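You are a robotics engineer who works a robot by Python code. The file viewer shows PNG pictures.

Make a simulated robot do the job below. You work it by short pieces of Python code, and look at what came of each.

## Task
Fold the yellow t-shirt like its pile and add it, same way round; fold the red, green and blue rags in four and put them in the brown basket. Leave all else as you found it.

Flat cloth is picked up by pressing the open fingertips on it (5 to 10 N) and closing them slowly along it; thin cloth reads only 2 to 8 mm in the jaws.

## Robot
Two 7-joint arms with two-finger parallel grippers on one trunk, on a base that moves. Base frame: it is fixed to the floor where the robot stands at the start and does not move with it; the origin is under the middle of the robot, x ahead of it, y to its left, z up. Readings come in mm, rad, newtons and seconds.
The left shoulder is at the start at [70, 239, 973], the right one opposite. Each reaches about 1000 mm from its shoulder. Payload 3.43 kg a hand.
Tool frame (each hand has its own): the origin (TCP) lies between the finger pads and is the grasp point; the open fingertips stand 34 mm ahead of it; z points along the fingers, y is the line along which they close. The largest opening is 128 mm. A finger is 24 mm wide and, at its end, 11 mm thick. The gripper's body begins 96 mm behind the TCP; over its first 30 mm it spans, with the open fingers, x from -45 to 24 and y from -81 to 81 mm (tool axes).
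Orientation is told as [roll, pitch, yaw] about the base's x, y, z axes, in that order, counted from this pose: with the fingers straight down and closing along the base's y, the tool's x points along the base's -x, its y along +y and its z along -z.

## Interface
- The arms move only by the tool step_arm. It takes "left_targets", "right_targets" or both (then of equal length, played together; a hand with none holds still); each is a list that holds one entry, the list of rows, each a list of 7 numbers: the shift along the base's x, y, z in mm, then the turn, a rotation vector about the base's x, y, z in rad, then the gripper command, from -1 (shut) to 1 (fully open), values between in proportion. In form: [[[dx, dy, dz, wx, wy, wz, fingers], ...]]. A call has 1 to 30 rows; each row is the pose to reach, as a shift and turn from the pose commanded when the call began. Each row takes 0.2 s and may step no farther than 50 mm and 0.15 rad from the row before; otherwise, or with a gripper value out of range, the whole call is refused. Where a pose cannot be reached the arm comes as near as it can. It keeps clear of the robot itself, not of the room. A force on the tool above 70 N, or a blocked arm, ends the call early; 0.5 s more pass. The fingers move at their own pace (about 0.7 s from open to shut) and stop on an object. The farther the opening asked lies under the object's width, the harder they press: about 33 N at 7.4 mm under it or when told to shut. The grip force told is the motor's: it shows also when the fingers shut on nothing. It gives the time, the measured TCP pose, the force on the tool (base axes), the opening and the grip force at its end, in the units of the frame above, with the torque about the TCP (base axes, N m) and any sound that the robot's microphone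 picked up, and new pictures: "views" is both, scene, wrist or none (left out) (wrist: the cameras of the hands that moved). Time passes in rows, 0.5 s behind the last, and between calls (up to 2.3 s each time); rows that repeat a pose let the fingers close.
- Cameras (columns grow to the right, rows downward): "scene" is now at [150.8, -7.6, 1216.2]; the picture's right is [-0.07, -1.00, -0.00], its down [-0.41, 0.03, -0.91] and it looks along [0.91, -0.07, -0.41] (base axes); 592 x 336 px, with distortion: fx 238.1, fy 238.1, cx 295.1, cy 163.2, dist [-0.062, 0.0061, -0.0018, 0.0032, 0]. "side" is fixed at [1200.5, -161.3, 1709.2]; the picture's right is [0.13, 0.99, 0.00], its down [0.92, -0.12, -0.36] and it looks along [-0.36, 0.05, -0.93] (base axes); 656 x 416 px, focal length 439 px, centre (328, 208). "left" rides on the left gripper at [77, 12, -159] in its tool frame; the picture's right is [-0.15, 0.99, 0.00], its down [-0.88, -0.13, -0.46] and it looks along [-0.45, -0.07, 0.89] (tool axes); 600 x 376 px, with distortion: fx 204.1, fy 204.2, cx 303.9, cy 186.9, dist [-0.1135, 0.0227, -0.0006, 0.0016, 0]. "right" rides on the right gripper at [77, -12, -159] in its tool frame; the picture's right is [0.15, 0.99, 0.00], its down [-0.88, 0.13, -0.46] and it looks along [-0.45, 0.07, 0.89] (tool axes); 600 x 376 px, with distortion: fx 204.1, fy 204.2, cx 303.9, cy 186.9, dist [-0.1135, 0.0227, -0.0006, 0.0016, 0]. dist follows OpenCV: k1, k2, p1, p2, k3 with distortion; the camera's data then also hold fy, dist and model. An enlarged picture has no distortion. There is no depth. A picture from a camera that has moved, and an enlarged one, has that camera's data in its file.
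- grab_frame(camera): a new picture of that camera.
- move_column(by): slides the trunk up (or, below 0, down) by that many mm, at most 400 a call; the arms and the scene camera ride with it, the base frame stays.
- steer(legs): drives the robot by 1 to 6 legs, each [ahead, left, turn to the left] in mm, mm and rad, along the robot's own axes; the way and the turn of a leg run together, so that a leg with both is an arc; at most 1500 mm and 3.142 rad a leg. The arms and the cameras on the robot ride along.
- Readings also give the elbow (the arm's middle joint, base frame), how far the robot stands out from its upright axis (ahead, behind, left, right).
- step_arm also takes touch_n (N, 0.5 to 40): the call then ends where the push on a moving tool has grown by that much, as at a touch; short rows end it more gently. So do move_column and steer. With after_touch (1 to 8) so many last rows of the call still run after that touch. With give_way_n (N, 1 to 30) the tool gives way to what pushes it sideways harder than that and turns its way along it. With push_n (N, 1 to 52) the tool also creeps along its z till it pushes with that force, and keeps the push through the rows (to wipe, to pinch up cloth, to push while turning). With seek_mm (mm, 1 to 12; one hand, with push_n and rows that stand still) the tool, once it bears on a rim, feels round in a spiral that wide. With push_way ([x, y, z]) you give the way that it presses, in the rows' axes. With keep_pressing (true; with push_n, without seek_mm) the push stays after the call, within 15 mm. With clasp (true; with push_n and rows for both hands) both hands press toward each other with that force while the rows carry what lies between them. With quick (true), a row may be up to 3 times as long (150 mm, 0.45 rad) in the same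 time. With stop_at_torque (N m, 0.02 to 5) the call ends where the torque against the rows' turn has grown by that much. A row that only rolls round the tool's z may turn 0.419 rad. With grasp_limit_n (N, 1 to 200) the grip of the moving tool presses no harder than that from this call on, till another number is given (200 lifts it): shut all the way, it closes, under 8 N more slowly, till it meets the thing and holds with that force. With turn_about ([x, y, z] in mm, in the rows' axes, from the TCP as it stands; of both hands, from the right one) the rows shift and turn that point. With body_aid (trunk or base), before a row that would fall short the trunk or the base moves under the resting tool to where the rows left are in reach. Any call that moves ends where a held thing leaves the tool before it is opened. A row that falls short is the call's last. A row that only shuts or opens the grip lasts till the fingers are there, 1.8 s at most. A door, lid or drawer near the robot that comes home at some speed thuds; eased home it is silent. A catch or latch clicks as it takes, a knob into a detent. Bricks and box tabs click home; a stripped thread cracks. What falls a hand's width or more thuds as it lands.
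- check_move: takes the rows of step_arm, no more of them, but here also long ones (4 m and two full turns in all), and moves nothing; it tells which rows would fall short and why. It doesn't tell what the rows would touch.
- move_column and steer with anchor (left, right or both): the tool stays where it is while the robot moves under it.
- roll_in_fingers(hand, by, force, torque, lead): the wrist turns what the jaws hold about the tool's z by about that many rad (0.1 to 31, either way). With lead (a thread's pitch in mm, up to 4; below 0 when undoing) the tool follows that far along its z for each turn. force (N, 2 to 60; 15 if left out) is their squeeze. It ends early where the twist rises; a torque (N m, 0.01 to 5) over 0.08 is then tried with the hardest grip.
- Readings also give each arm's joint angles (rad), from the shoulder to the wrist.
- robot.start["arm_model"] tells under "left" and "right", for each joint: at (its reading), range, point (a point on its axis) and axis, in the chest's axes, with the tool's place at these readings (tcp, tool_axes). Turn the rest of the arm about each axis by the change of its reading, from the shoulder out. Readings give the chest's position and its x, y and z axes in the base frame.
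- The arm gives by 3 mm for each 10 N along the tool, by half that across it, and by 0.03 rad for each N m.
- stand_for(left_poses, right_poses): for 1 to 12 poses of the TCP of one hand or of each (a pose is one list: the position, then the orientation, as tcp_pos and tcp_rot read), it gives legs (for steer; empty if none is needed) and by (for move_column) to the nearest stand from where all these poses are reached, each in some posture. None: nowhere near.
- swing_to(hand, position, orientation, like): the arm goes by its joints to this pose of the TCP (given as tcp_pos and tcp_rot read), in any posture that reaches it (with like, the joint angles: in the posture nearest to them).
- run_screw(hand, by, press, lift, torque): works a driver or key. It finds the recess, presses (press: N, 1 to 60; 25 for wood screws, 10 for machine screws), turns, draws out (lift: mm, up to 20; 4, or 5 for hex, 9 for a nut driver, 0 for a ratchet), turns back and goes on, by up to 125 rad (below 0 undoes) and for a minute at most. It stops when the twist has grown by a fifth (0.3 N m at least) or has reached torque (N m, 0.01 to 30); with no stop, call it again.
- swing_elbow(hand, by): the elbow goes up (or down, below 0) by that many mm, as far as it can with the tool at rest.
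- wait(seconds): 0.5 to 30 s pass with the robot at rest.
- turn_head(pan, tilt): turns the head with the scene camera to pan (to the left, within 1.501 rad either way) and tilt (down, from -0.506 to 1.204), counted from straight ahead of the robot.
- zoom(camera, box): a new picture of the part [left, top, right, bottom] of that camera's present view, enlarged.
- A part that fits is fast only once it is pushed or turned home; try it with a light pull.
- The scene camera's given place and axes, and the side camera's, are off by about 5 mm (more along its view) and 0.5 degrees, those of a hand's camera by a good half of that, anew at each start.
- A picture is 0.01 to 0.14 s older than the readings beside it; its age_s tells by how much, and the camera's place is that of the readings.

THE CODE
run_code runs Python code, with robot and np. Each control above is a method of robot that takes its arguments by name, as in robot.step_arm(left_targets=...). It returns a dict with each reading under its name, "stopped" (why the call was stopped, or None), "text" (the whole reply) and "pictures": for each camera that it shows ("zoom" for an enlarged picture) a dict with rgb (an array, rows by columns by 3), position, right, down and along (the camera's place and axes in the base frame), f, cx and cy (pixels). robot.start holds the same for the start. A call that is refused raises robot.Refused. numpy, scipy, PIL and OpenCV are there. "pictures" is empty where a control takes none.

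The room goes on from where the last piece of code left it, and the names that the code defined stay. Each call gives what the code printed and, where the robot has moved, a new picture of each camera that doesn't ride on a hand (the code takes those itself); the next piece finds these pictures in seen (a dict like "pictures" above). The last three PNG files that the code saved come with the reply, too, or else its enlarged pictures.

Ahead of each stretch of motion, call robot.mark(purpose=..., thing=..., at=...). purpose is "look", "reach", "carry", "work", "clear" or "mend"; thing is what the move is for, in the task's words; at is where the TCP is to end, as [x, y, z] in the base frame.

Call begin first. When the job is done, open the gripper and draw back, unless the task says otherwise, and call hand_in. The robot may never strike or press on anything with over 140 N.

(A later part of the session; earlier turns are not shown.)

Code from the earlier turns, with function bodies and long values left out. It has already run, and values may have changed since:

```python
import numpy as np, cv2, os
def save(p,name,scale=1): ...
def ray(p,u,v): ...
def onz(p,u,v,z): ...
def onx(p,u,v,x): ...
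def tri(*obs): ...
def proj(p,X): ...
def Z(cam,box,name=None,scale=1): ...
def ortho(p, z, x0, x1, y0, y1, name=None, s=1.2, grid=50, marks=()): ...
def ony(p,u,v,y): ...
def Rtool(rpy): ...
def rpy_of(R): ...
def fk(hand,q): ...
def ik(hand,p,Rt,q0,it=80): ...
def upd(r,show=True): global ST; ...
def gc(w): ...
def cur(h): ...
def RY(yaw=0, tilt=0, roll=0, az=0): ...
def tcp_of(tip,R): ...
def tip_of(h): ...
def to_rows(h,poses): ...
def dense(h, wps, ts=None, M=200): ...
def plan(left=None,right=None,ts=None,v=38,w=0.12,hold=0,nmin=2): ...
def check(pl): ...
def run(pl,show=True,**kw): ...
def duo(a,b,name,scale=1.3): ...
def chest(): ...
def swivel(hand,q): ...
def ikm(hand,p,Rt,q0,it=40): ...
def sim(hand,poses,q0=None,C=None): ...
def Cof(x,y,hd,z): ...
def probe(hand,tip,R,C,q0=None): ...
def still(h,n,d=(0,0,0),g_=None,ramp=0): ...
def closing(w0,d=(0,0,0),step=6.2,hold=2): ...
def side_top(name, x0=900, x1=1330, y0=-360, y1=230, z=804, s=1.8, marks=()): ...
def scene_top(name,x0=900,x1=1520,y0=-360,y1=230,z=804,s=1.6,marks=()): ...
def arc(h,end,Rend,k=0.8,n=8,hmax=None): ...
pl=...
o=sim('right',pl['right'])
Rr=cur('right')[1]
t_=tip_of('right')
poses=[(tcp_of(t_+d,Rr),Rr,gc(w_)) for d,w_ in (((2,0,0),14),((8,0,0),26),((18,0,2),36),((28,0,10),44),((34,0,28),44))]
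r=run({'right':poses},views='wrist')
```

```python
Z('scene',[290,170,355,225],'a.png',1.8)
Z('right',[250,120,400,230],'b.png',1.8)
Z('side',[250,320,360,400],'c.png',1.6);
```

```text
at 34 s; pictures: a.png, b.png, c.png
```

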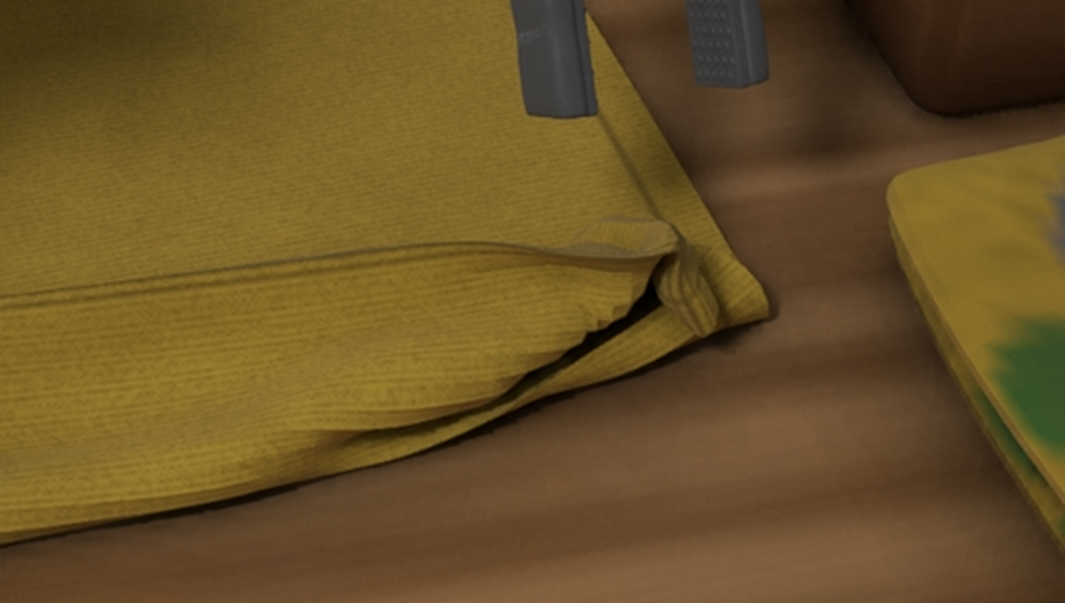

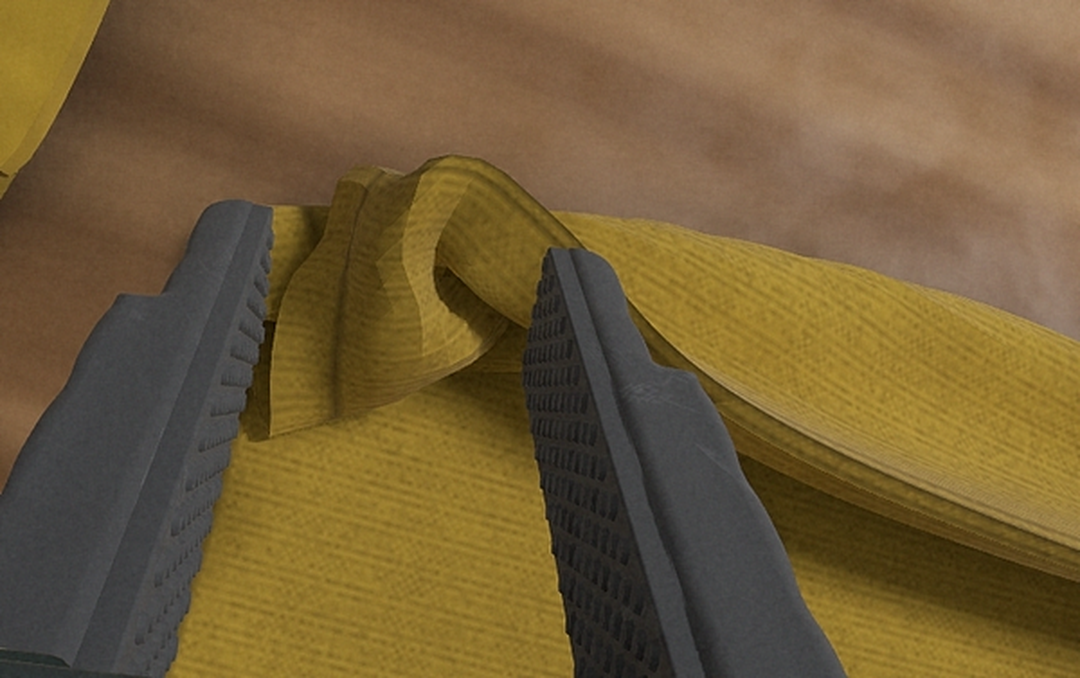

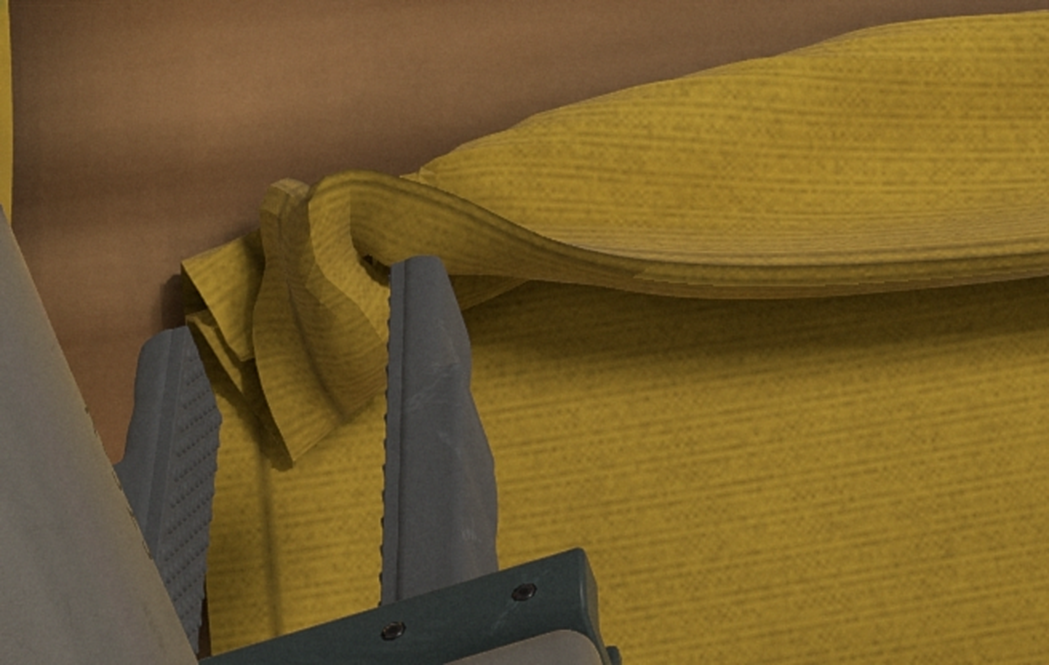

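```python
A=Z('scene',[290,170,355,225]); B=Z('right',[250,120,400,230]); Cc=Z('side',[250,320,360,400])
def T3(a=None,b=None,c=None):
    o=[]
    if a:o.append((A,a[0]/1.8,a[1]/1.8))
    if b:o.append((B,b[0]/1.8,b[1]/1.8))
    if c:o.append((Cc,c[0]/1.6,c[1]/1.6))
    X,e=tri(*o); return X.round(),e
print('corner',T3((705,335),(345,177),(272,187)))
print('apex',T3((665,258),(450,157),(355,172)))
print('2nd fold hem',T3(None,(270,437),(292,463)))
print('main fold hem',T3((770,315),None,(182,262)))
print('seam mid',T3((480,243),(735,420),(640,268)))
```

```text
corner (array([1125., -257.,  821.]), [1.9, 1.5, 1.2])
apex (array([1126., -239.,  854.]), [4.6, 1.4, 5.1])
2nd fold hem (array([1185., -256.,  823.]), [0.0, 0.0])
main fold hem (array([1136., -282.,  813.]), [3.0, 3.0])
seam mid (array([1154., -181.,  854.]), [17.8, 10.4, 8.2])
at 34 s; pictures: 077_zoom.png, 078_zoom.png, 079_zoom.png
```

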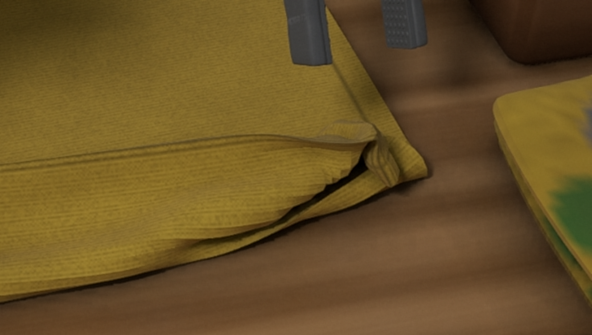

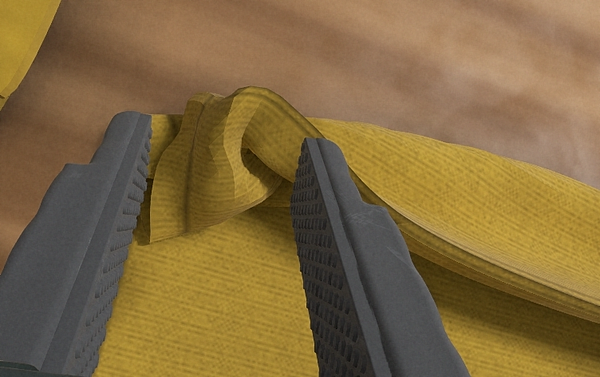

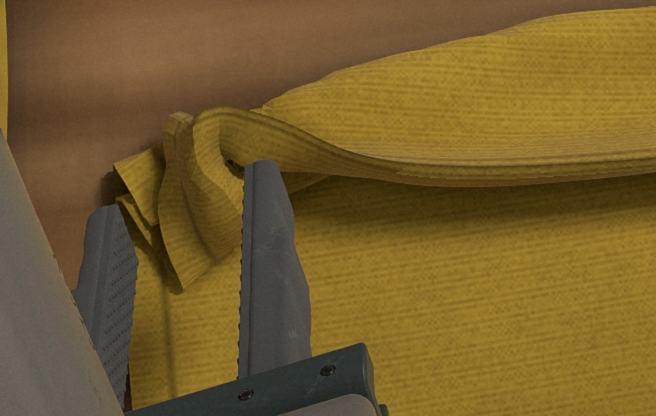

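```python
pl=plan(right=[((1158,-246,884),RY(-45,-15),70),((1155,-250,872),RY(-88),90),((1155,-250,821),RY(-90),90)],ts=[0.4,0.8,1],w=0.14)
check(pl); o=sim('right',pl['right']); print(o[-1][0].round(2),[x[3].round() for x in o][::4])
robot.mark(purpose='mend',thing='yellow t-shirt, curled hem corner',at=[1182,-250,855])
r=run(pl)
R_=RY(-90)
poses=[(tcp_of((1155+27*s_,-250,821),R_),R_,gc(90-54*s_)) for s_ in np.linspace(0,1,7)[1:]]
r=run({'right':poses},views='wrist')
Z('scene',[280,160,365,225],'a.png',1.8)
Z('right',[230,110,420,240],'b.png',1.8)
Z('side',[240,310,380,410],'c.png',1.6);
```

```text
17 rows; every row is in reach
[ 1.88  0.66 -2.17  1.59 -1.31  1.17 -0.77] [array([ 987., -317., 1156.]), array([ 962., -370., 1208.]), array([ 938., -407., 1234.]), array([ 912., -445., 1244.]), array([ 915., -454., 1214.])]
t 39.4 stopped: None
  left [1176.6, 41.5, 905.1] [-0.092, 0.236, -0.388] F [0.6, -0.2, 0.5] w 3.4 g 32.9 elb [994.0, 278.0, 1194.0] q [1.765, 0.101, -1.944, 1.047, 2.108, -1.532, 0.478]
  right [1155.1, -249.5, 855.6] [-0.005, 0.002, -1.564] F [0.5, 0.3, 0.2] w 90.8 g 0.0 elb [912.0, -453.0, 1221.0] q [1.902, 0.653, -2.19, 1.6, -1.299, 1.162, -0.771]
   right joints allow a turn about the tool's z of: [3.84, -2.269] | robot x, y, heading: [500.1, 28.2, -0.009] | stands out: [800.0, 300.0, 340.0, 570.0] | chest position: [505.5, 25.9, 1122.5]
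t 41.0 stopped: None
  left [1176.8, 41.5, 905.0] [-0.092, 0.236, -0.388] F [0.5, 0.3, 0.8] w 3.4 g 33.3 elb [994.0, 278.0, 1194.0] q [1.765, 0.101, -1.944, 1.049, 2.108, -1.532, 0.478]
  right [1181.5, -250.6, 854.1] [-0.002, 0.004, -1.574] F [0.3, 0.0, 0.1] w 36.0 g 0.1 elb [922.0, -440.0, 1213.0] q [1.869, 0.618, -2.169, 1.494, -1.276, 1.18, -0.827]
   right joints allow a turn about the tool's z of: [3.84, -2.094] | robot x, y, heading: [500.1, 28.2, -0.009] | stands out: [800.0, 300.0, 340.0, 560.0] | chest position: [505.7, 25.9, 1122.5]
at 42 s; pictures: scene, side, a.png, b.png, c.png
```

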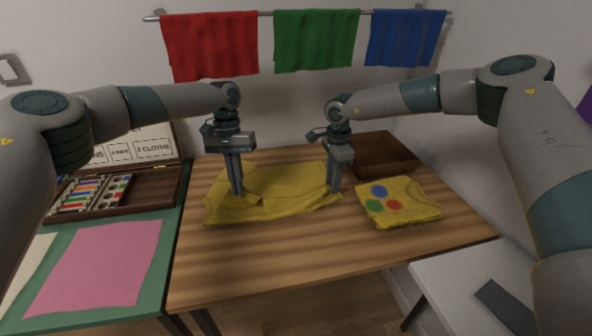

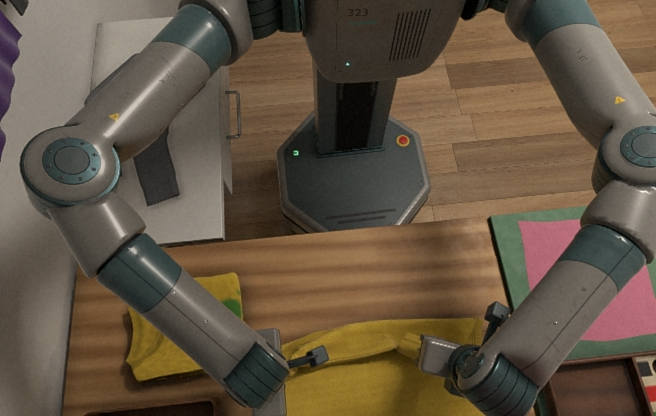

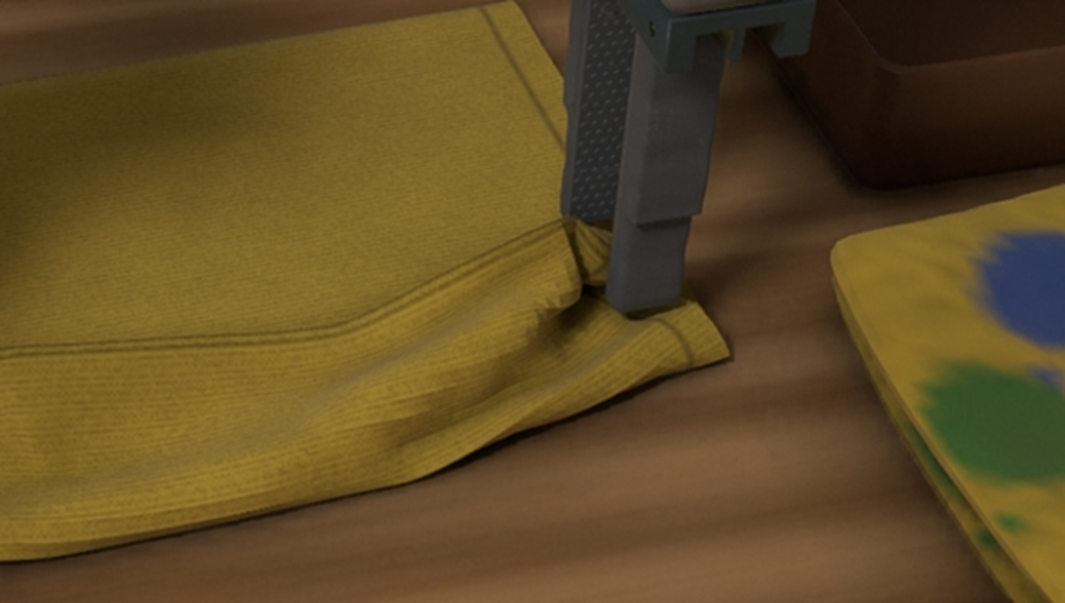

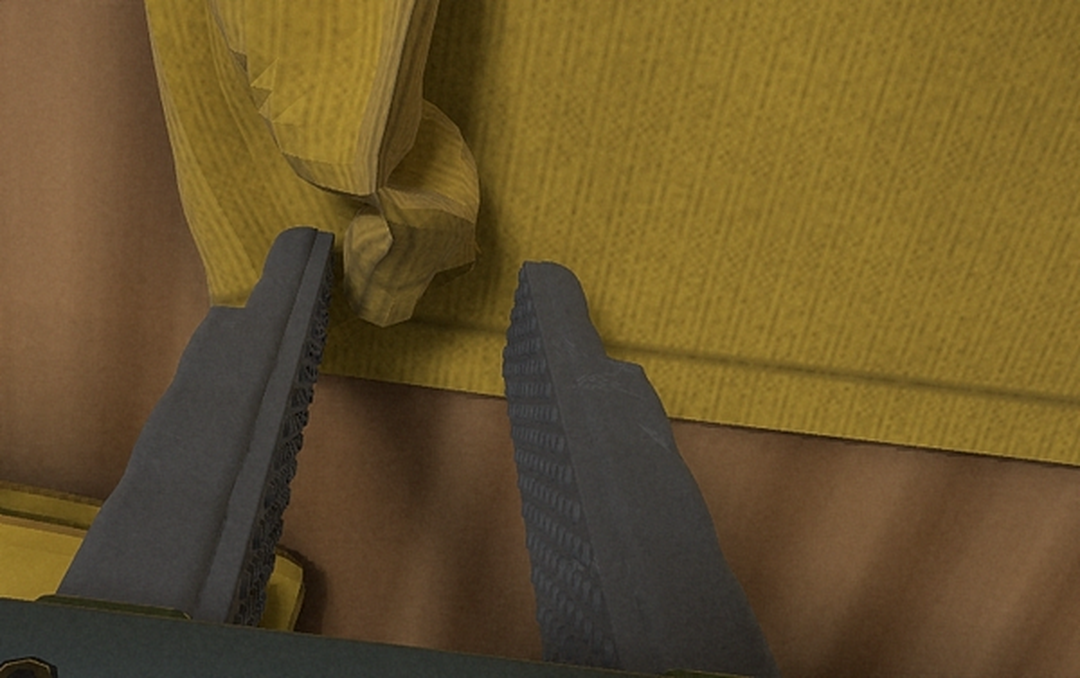

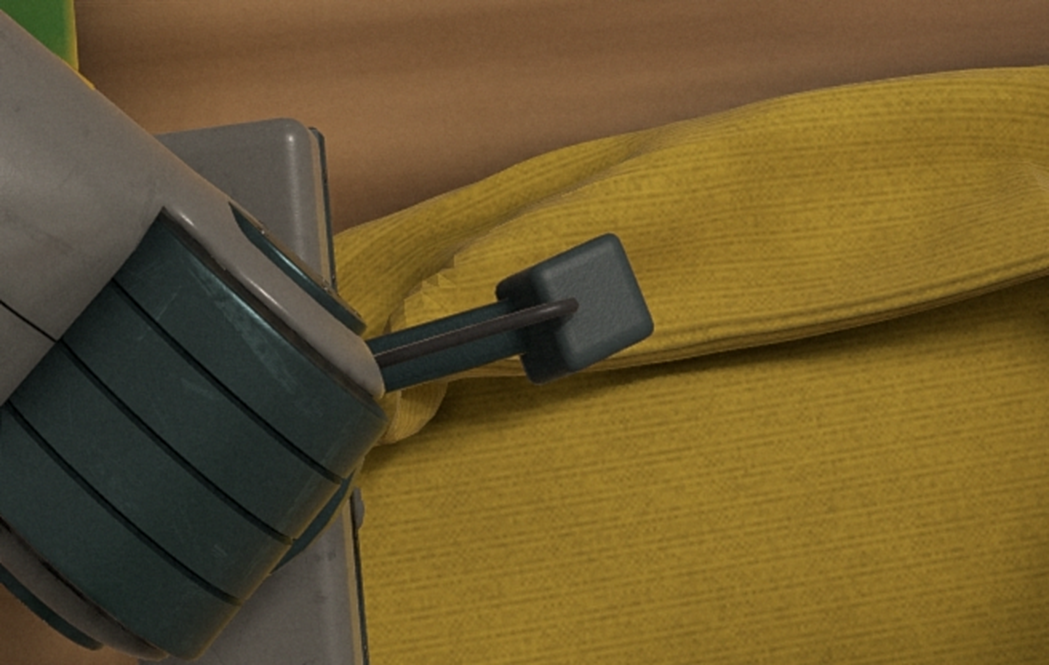

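```python
B=Z('right',[262,125,362,188],'b.png',2)
Lg=robot.grab_frame(camera='left')['pictures']['left']; uv=proj(Lg,[1175,-235,830]); print(uv)
A2=Z('left',[int(uv[0])-50,int(uv[1])-32,int(uv[0])+50,int(uv[1])+31],'a.png',2)
Z('scene',[300,170,355,215],'c.png',1.8);
```

```text
[163.65541976 248.03238573]
at 42 s; pictures: b.png, a.png, c.png
```

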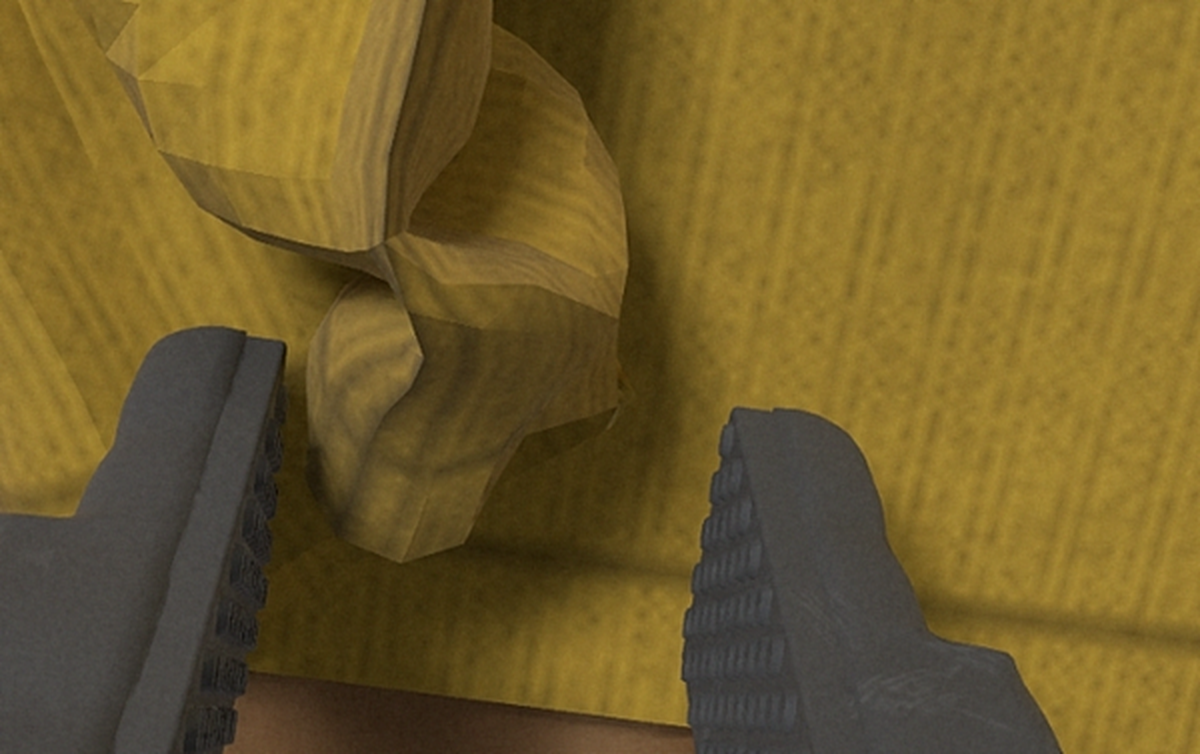

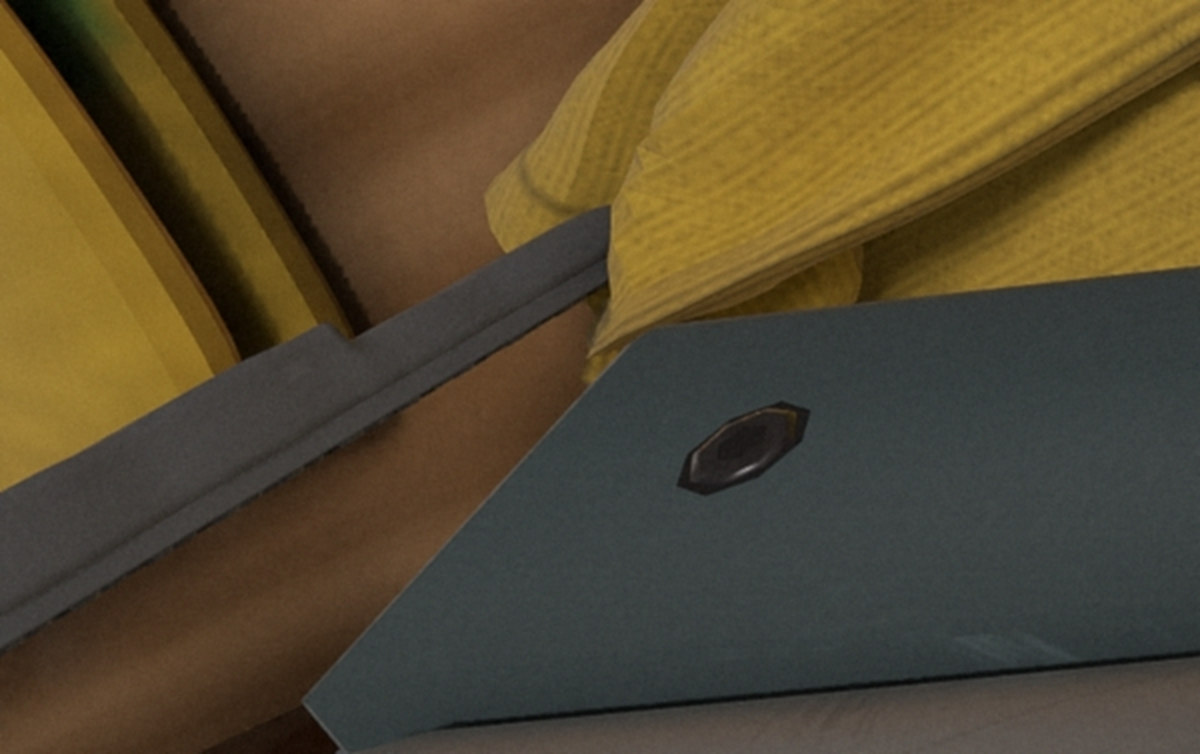

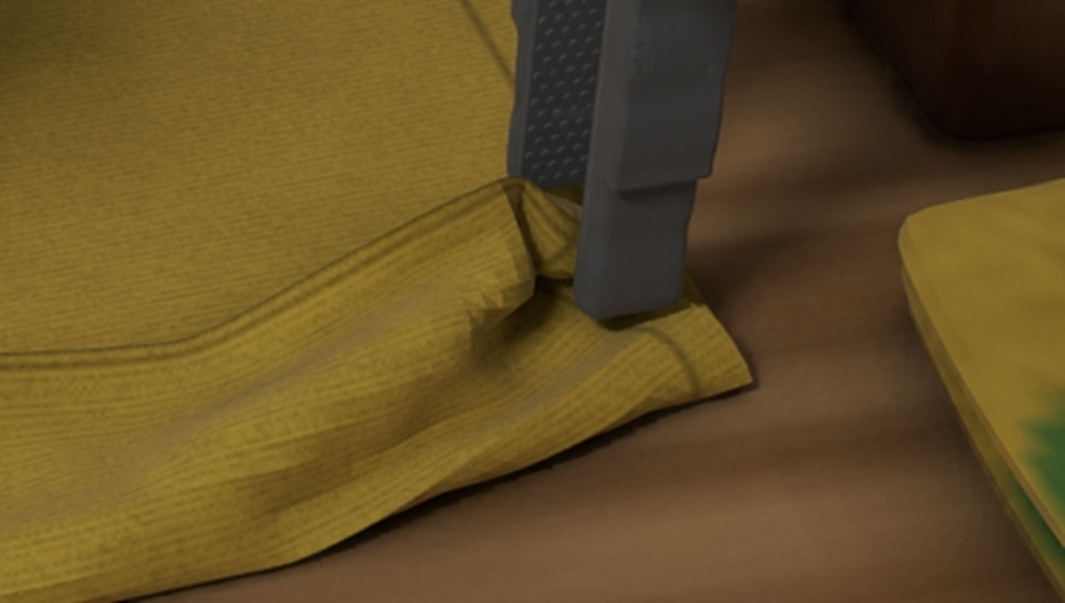

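```python
C3=Z('scene',[300,170,355,215]); 
print('kink',tri((B,385/2,245/2),(C3,515/1.8,180/1.8)))
Bw=Z('right',[230,60,400,200],'b.png',1.6)
for p_ in((440,212),(380,245),(300,295)):
    o,d=ray(C3,p_[0]/1.8,p_[1]/1.8)
    print(p_,[( (o+d*(z_-o[2])/d[2]).round(), (proj(Bw,o+d*(z_-o[2])/d[2])*1.6).round()) for z_ in(835,845,855,865)])
```

```text
kink (array([1167.75101692, -224.06285801,  861.10824232]), [7.5, 7.5])
(440, 212) [(array([1190., -223.,  835.]), array([487., 387.])), (array([1179., -218.,  845.]), array([442., 373.])), (array([1169., -214.,  855.]), array([392., 356.])), (array([1158., -210.,  865.]), array([333., 337.]))]
(380, 245) [(array([1182., -205.,  835.]), array([465., 298.])), (array([1172., -201.,  845.]), array([417., 279.])), (array([1161., -197.,  855.]), array([362., 256.])), (array([1151., -193.,  865.]), array([298., 230.]))]
(300, 295) [(array([1170., -181.,  835.]), array([423., 165.])), (array([1160., -177.,  845.]), array([370., 136.])), (array([1150., -173.,  855.]), array([308., 104.])), (array([1139., -170.,  865.]), array([235.,  65.]))]
at 42 s; pictures: b.png
```

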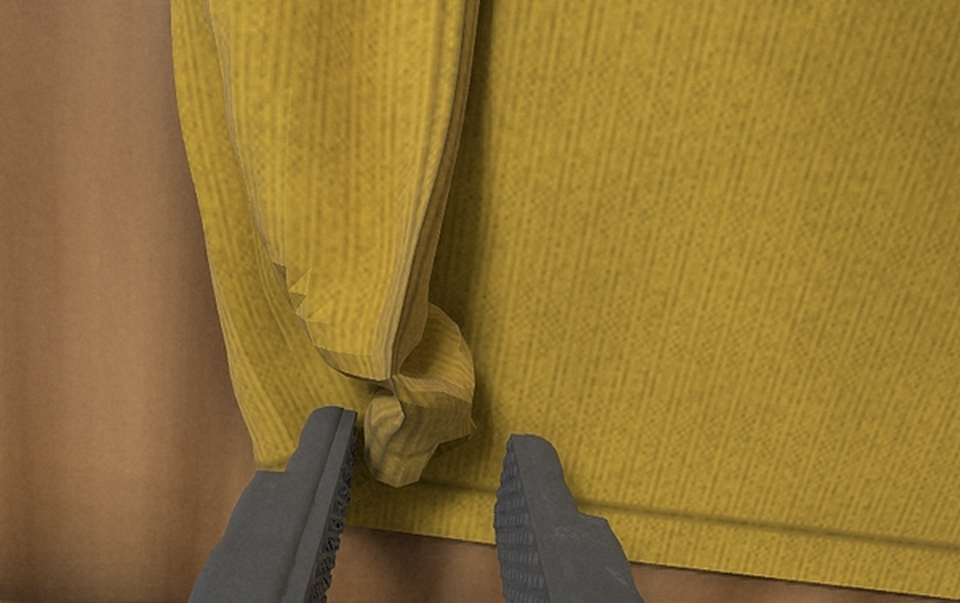

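```python
R_=RY(-90)
poses=[(tcp_of(p_,R_),R_,gc(w_)) for p_,w_ in (((1174,-249,826),48),((1168,-243,830),58),((1168,-225,830),58),((1168,-208,830),58),((1168,-204,830),50),((1168,-204,830),36),((1168,-204,830),22),((1168,-204,830),10),((1168,-204,830),0),((1168,-204,830),0))]
r=run({'right':poses})
pl=plan(right=[((1148,-207,858),R_,None),((1124,-210,873),R_,None),((1102,-210,864),R_,None)],v=18)
r=run(pl,views='wrist')
Z('scene',[260,160,365,235],'a.png',1.8)
Z('right',[200,60,420,240],'b.png',1.8)
side_top('o1.png');
```

```text
t 45.1 stopped: None
  left [1176.7, 41.5, 905.1] [-0.092, 0.236, -0.388] F [0.4, -0.5, 0.7] w 3.4 g 32.7 elb [994.0, 278.0, 1194.0] q [1.765, 0.101, -1.944, 1.049, 2.108, -1.532, 0.478]
  right [1168.6, -203.7, 864.3] [0.0, -0.003, -1.574] F [0.2, -0.3, 0.6] w 3.4 g 33.2 elb [932.0, -417.0, 1227.0] q [1.899, 0.555, -2.175, 1.557, -1.269, 1.166, -0.714]
   right joints allow a turn about the tool's z of: [3.84, -2.269] | robot x, y, heading: [500.1, 28.2, -0.009] | stands out: [800.0, 300.0, 340.0, 530.0] | chest position: [505.6, 26.1, 1122.5]
t 47.1 stopped: None
  left [1176.7, 41.3, 905.0] [-0.092, 0.236, -0.388] F [0.2, -0.5, 0.9] w 3.4 g 33.0 elb [994.0, 278.0, 1194.0] q [1.765, 0.099, -1.944, 1.047, 2.108, -1.532, 0.478]
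  right [1102.1, -210.5, 898.8] [0.002, -0.002, -1.566] F [1.0, 1.1, 0.7] w 3.4 g 32.8 elb [897.0, -454.0, 1259.0] q [2.018, 0.656, -2.192, 1.815, -1.297, 1.175, -0.583]
   right joints allow a turn about the tool's z of: [3.665, -2.443] | robot x, y, heading: [500.1, 28.2, -0.009] | stands out: [800.0, 300.0, 340.0, 570.0] | chest position: [505.3, 25.9, 1122.5]
at 47 s; pictures: scene, side, a.png, b.png, o1.png
```

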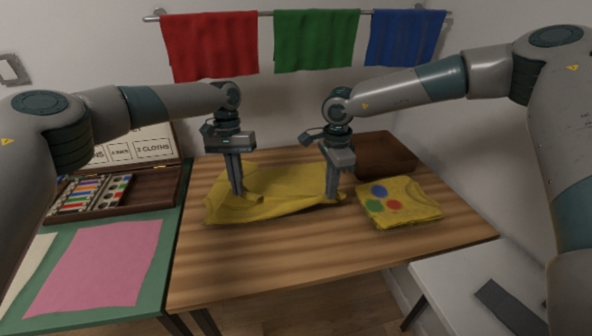

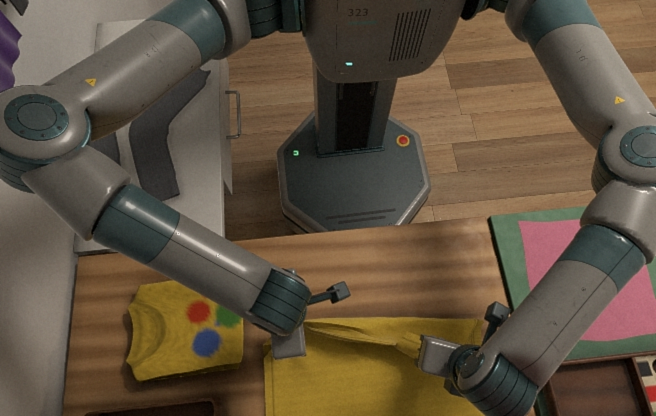

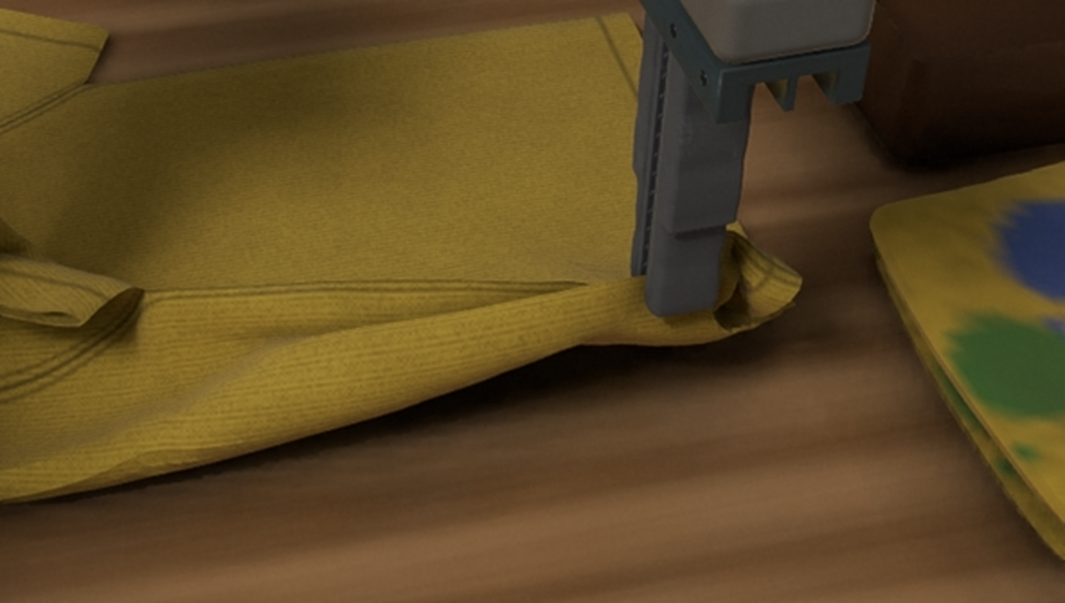

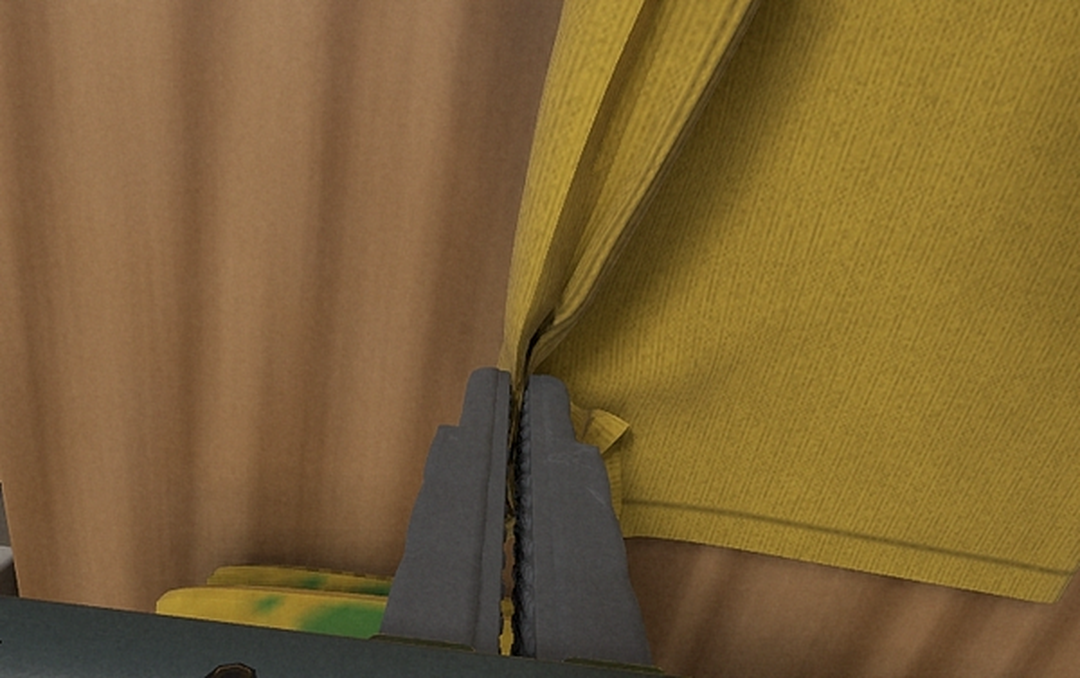

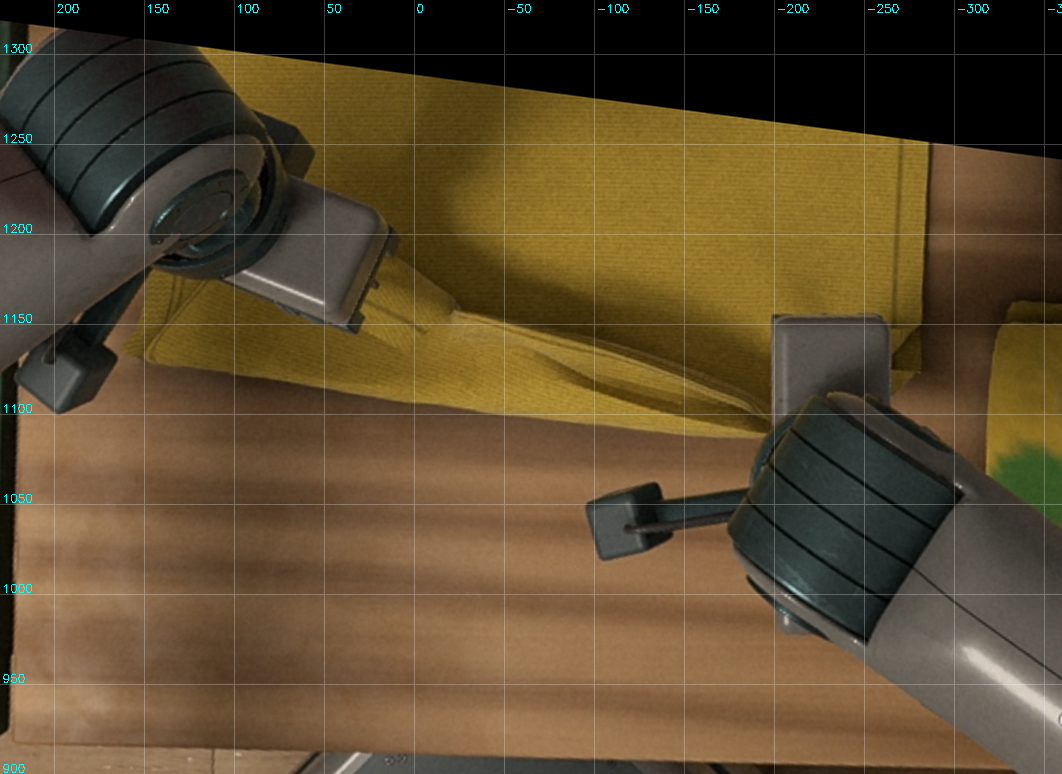

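```python
Z('scene',[305,172,360,217],'c.png',1.8)
Lg=robot.grab_frame(camera='left')['pictures']['left']; uv=proj(Lg,[1120,-200,840]); print(uv)
A2=Z('left',[int(uv[0])-60,int(uv[1])-40,int(uv[0])+70,int(uv[1])+42],'a.png',1.8)
Z('side',[245,315,325,385],'b.png',1.5);
```

```text
[152.47734764 213.25892519]
at 47 s; pictures: c.png, a.png, b.png
```

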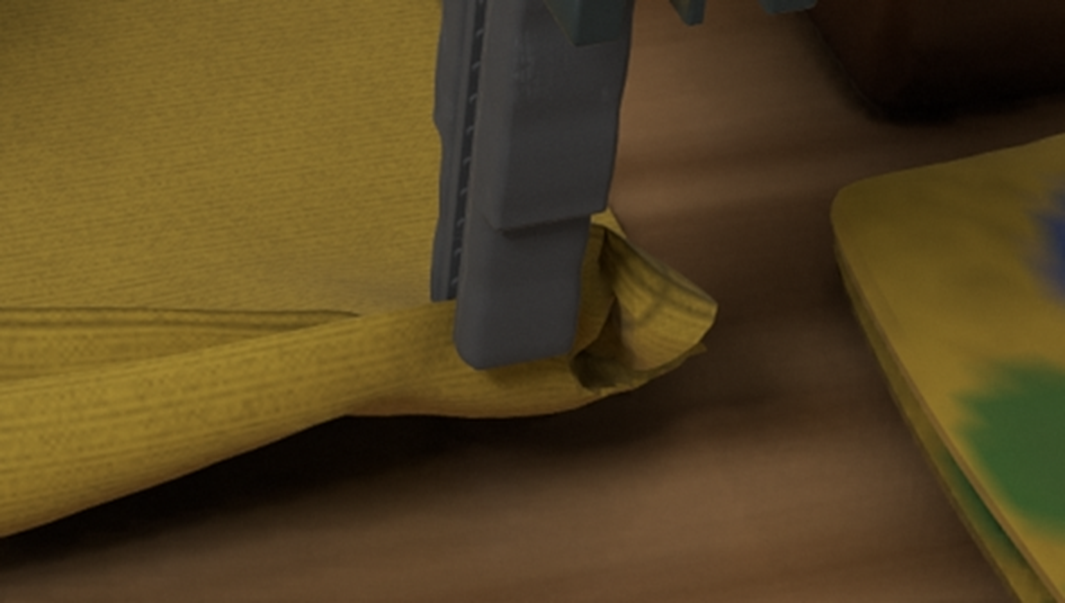

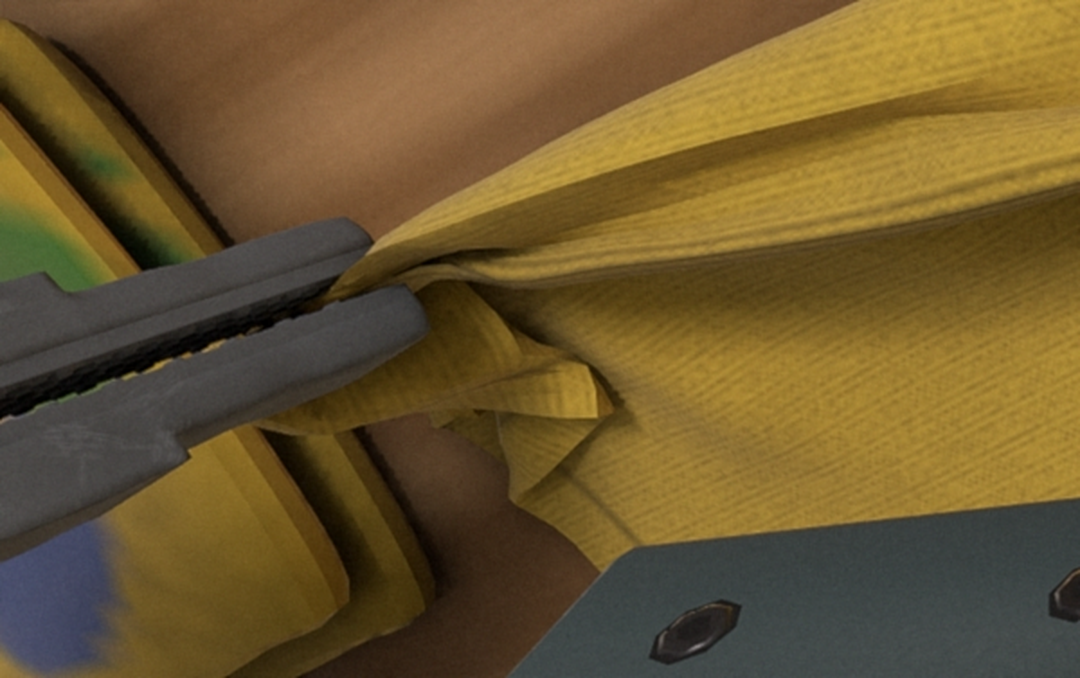

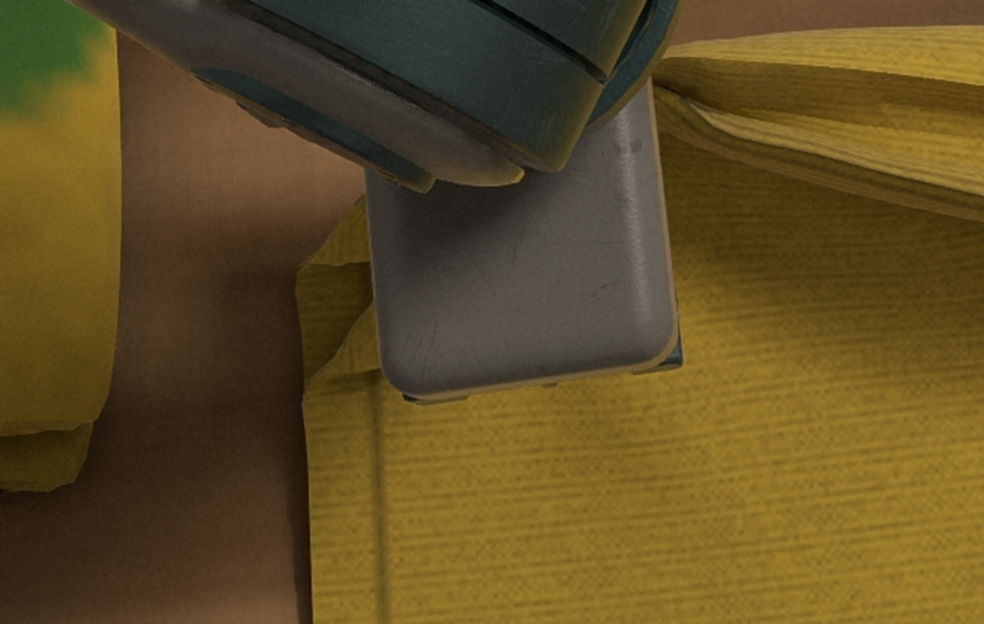

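```python
pl=plan(left=[((1120,42,900),RY(-5,-5),None),((1040,41,890),RY(15),None),((985,40,840),RY(28),None),((968,40,812),RY(31),None)],
        right=[((1098,-209,864),R_,None),((1078,-208,852),R_,None),((1060,-207,830),R_,None),((1050,-206,812),R_,None)],v=26)
check(pl); print([x[3].round() for x in sim('right',pl['right'])][::4])
robot.mark(purpose='mend',thing='yellow t-shirt, lay near side flat again',at=[1050,-206,846])
r=run(pl)
poses=[(tcp_of(p_,R_),R_,gc(w_)) for p_,w_ in (((1048,-206,812),16),((1040,-206,812),32),((1030,-208,818),44),((1026,-214,840),44),((1030,-225,860),40))]
r=run({'right':poses},views='wrist')
Z('scene',[190,160,375,270],'a.png',2)
Z('right',[200,60,440,260],'b.png',1.8)
side_top('o1.png');
```

```text
13 rows; every row is in reach
[array([ 901., -455., 1253.]), array([ 899., -458., 1252.]), array([ 896., -468., 1241.]), array([ 897., -474., 1221.])]
t 50.2 stopped: None
  left [967.5, 40.6, 845.9] [-0.005, 0.003, 0.538] F [-0.1, -1.1, 0.3] w 3.4 g 33.2 elb [963.0, 309.0, 1293.0] q [2.026, 0.162, -2.22, 2.072, 1.756, -0.876, 2.232]
  right [1049.9, -205.2, 848.0] [0.005, 0.0, -1.574] F [1.3, 0.4, 5.3] w 3.7 g 33.2 elb [894.0, -474.0, 1226.0] q [1.93, 0.714, -2.178, 1.993, -1.468, 1.131, -0.394]
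   left joints allow a turn about the tool's z of: [5.236, -1.047] | right joints allow a turn about the tool's z of: [3.491, -2.618] | robot x, y, heading: [500.2, 28.2, -0.009] | stands out: [620.0, 300.0, 360.0, 580.0] | chest position: [504.3, 26.1, 1122.7]
t 52.1 stopped: None
  left [967.6, 40.6, 845.9] [-0.005, 0.003, 0.538] F [-0.2, -0.8, 0.7] w 3.4 g 32.3 elb [963.0, 309.0, 1293.0] q [2.026, 0.162, -2.22, 2.07, 1.758, -0.876, 2.231]
  right [1029.7, -225.4, 891.2] [-0.005, 0.0, -1.574] F [0.5, 0.7, 0.6] w 39.4 g 0.1 elb [866.0, -497.0, 1249.0] q [2.028, 0.784, -2.173, 2.058, -1.398, 1.196, -0.426]
   right joints allow a turn about the tool's z of: [3.491, -2.443] | robot x, y, heading: [500.1, 28.2, -0.009] | stands out: [600.0, 300.0, 360.0, 610.0] | chest position: [504.4, 25.9, 1122.5]
at 52 s; pictures: scene, side, a.png, b.png, o1.png
```

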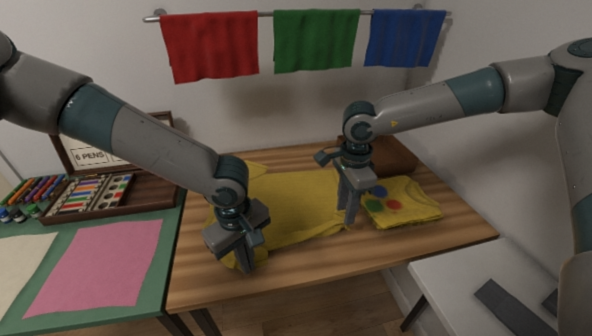

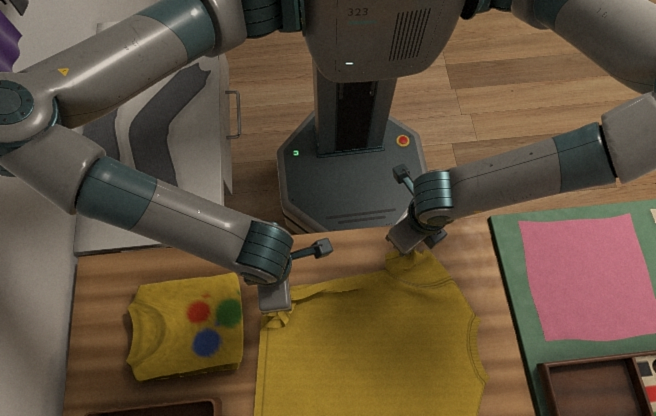

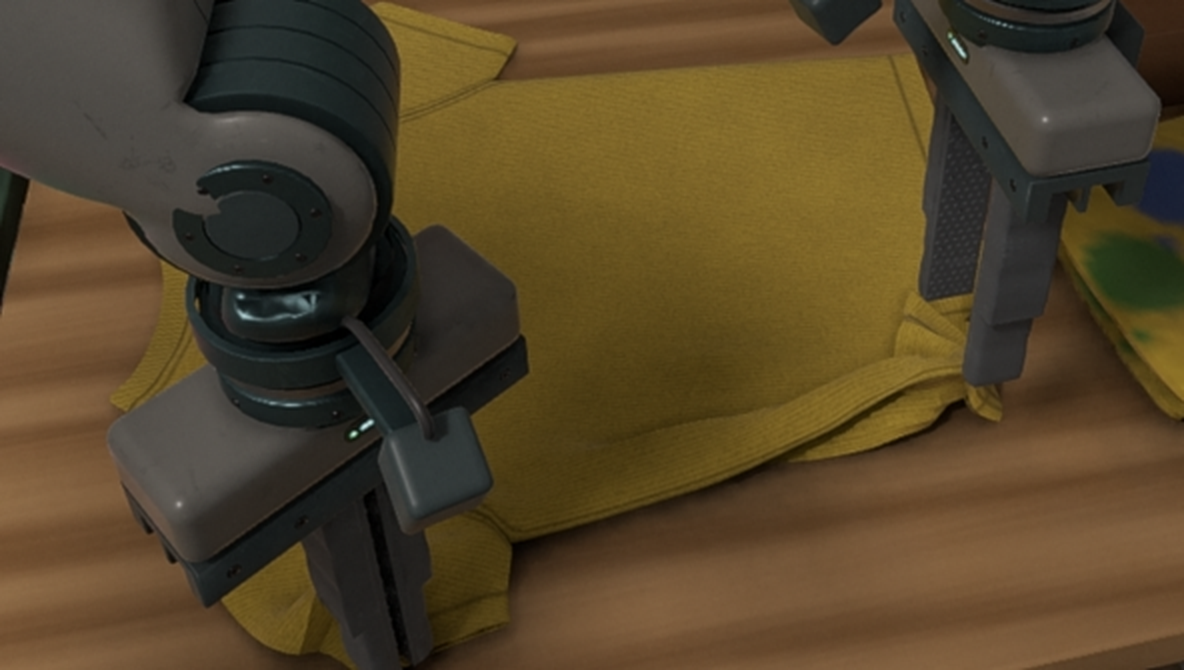

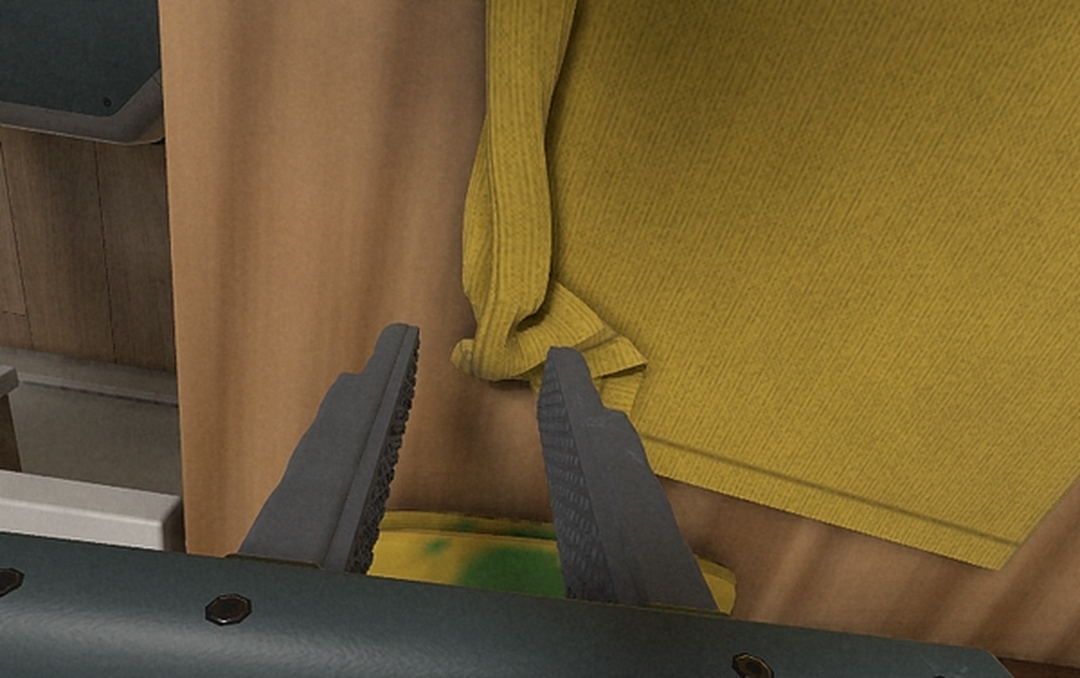

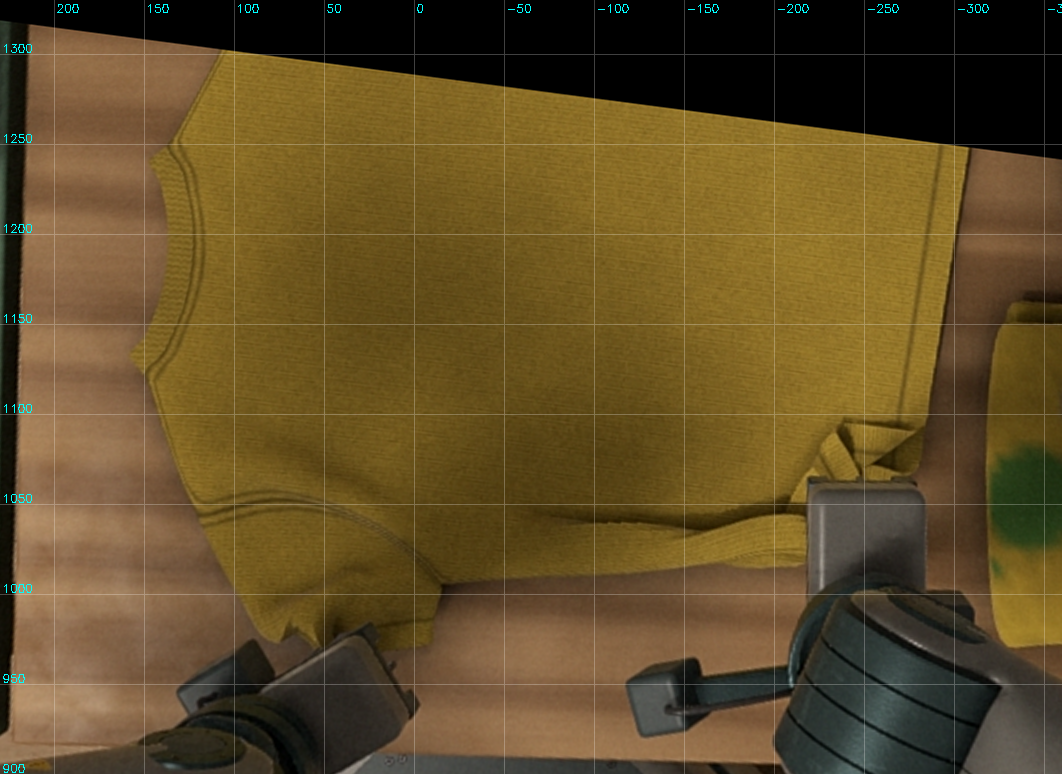

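```python
B=Z('right',[255,125,365,194],'b.png',1.9)
A=Z('scene',[315,195,370,240],'a.png',1.8)
Lg=robot.grab_frame(camera='left')['pictures']['left']; uv=proj(Lg,[1030,-230,815]); print(uv)
A2=Z('left',[int(uv[0])-50,int(uv[1])-32,int(uv[0])+50,int(uv[1])+31],'c.png',1.8)
```

```text
[ 48.91377082 132.82618058]
Traceback (most recent call last):
  File "code37", line 5, in <module>
    A2=Z('left',[int(uv[0])-50,int(uv[1])-32,int(uv[0])+50,int(uv[1])+31],'c.png',1.8)
  File "code3", line 31, in Z
    p=robot.zoom(camera=cam,box=box)['pictures']['zoom']
      ~~~~~~~~~~^^^^^^^^^^^^^^^^^^^^
Refused: -2 is not a number from 0 to 600
at 52 s; pictures: b.png, a.png
```

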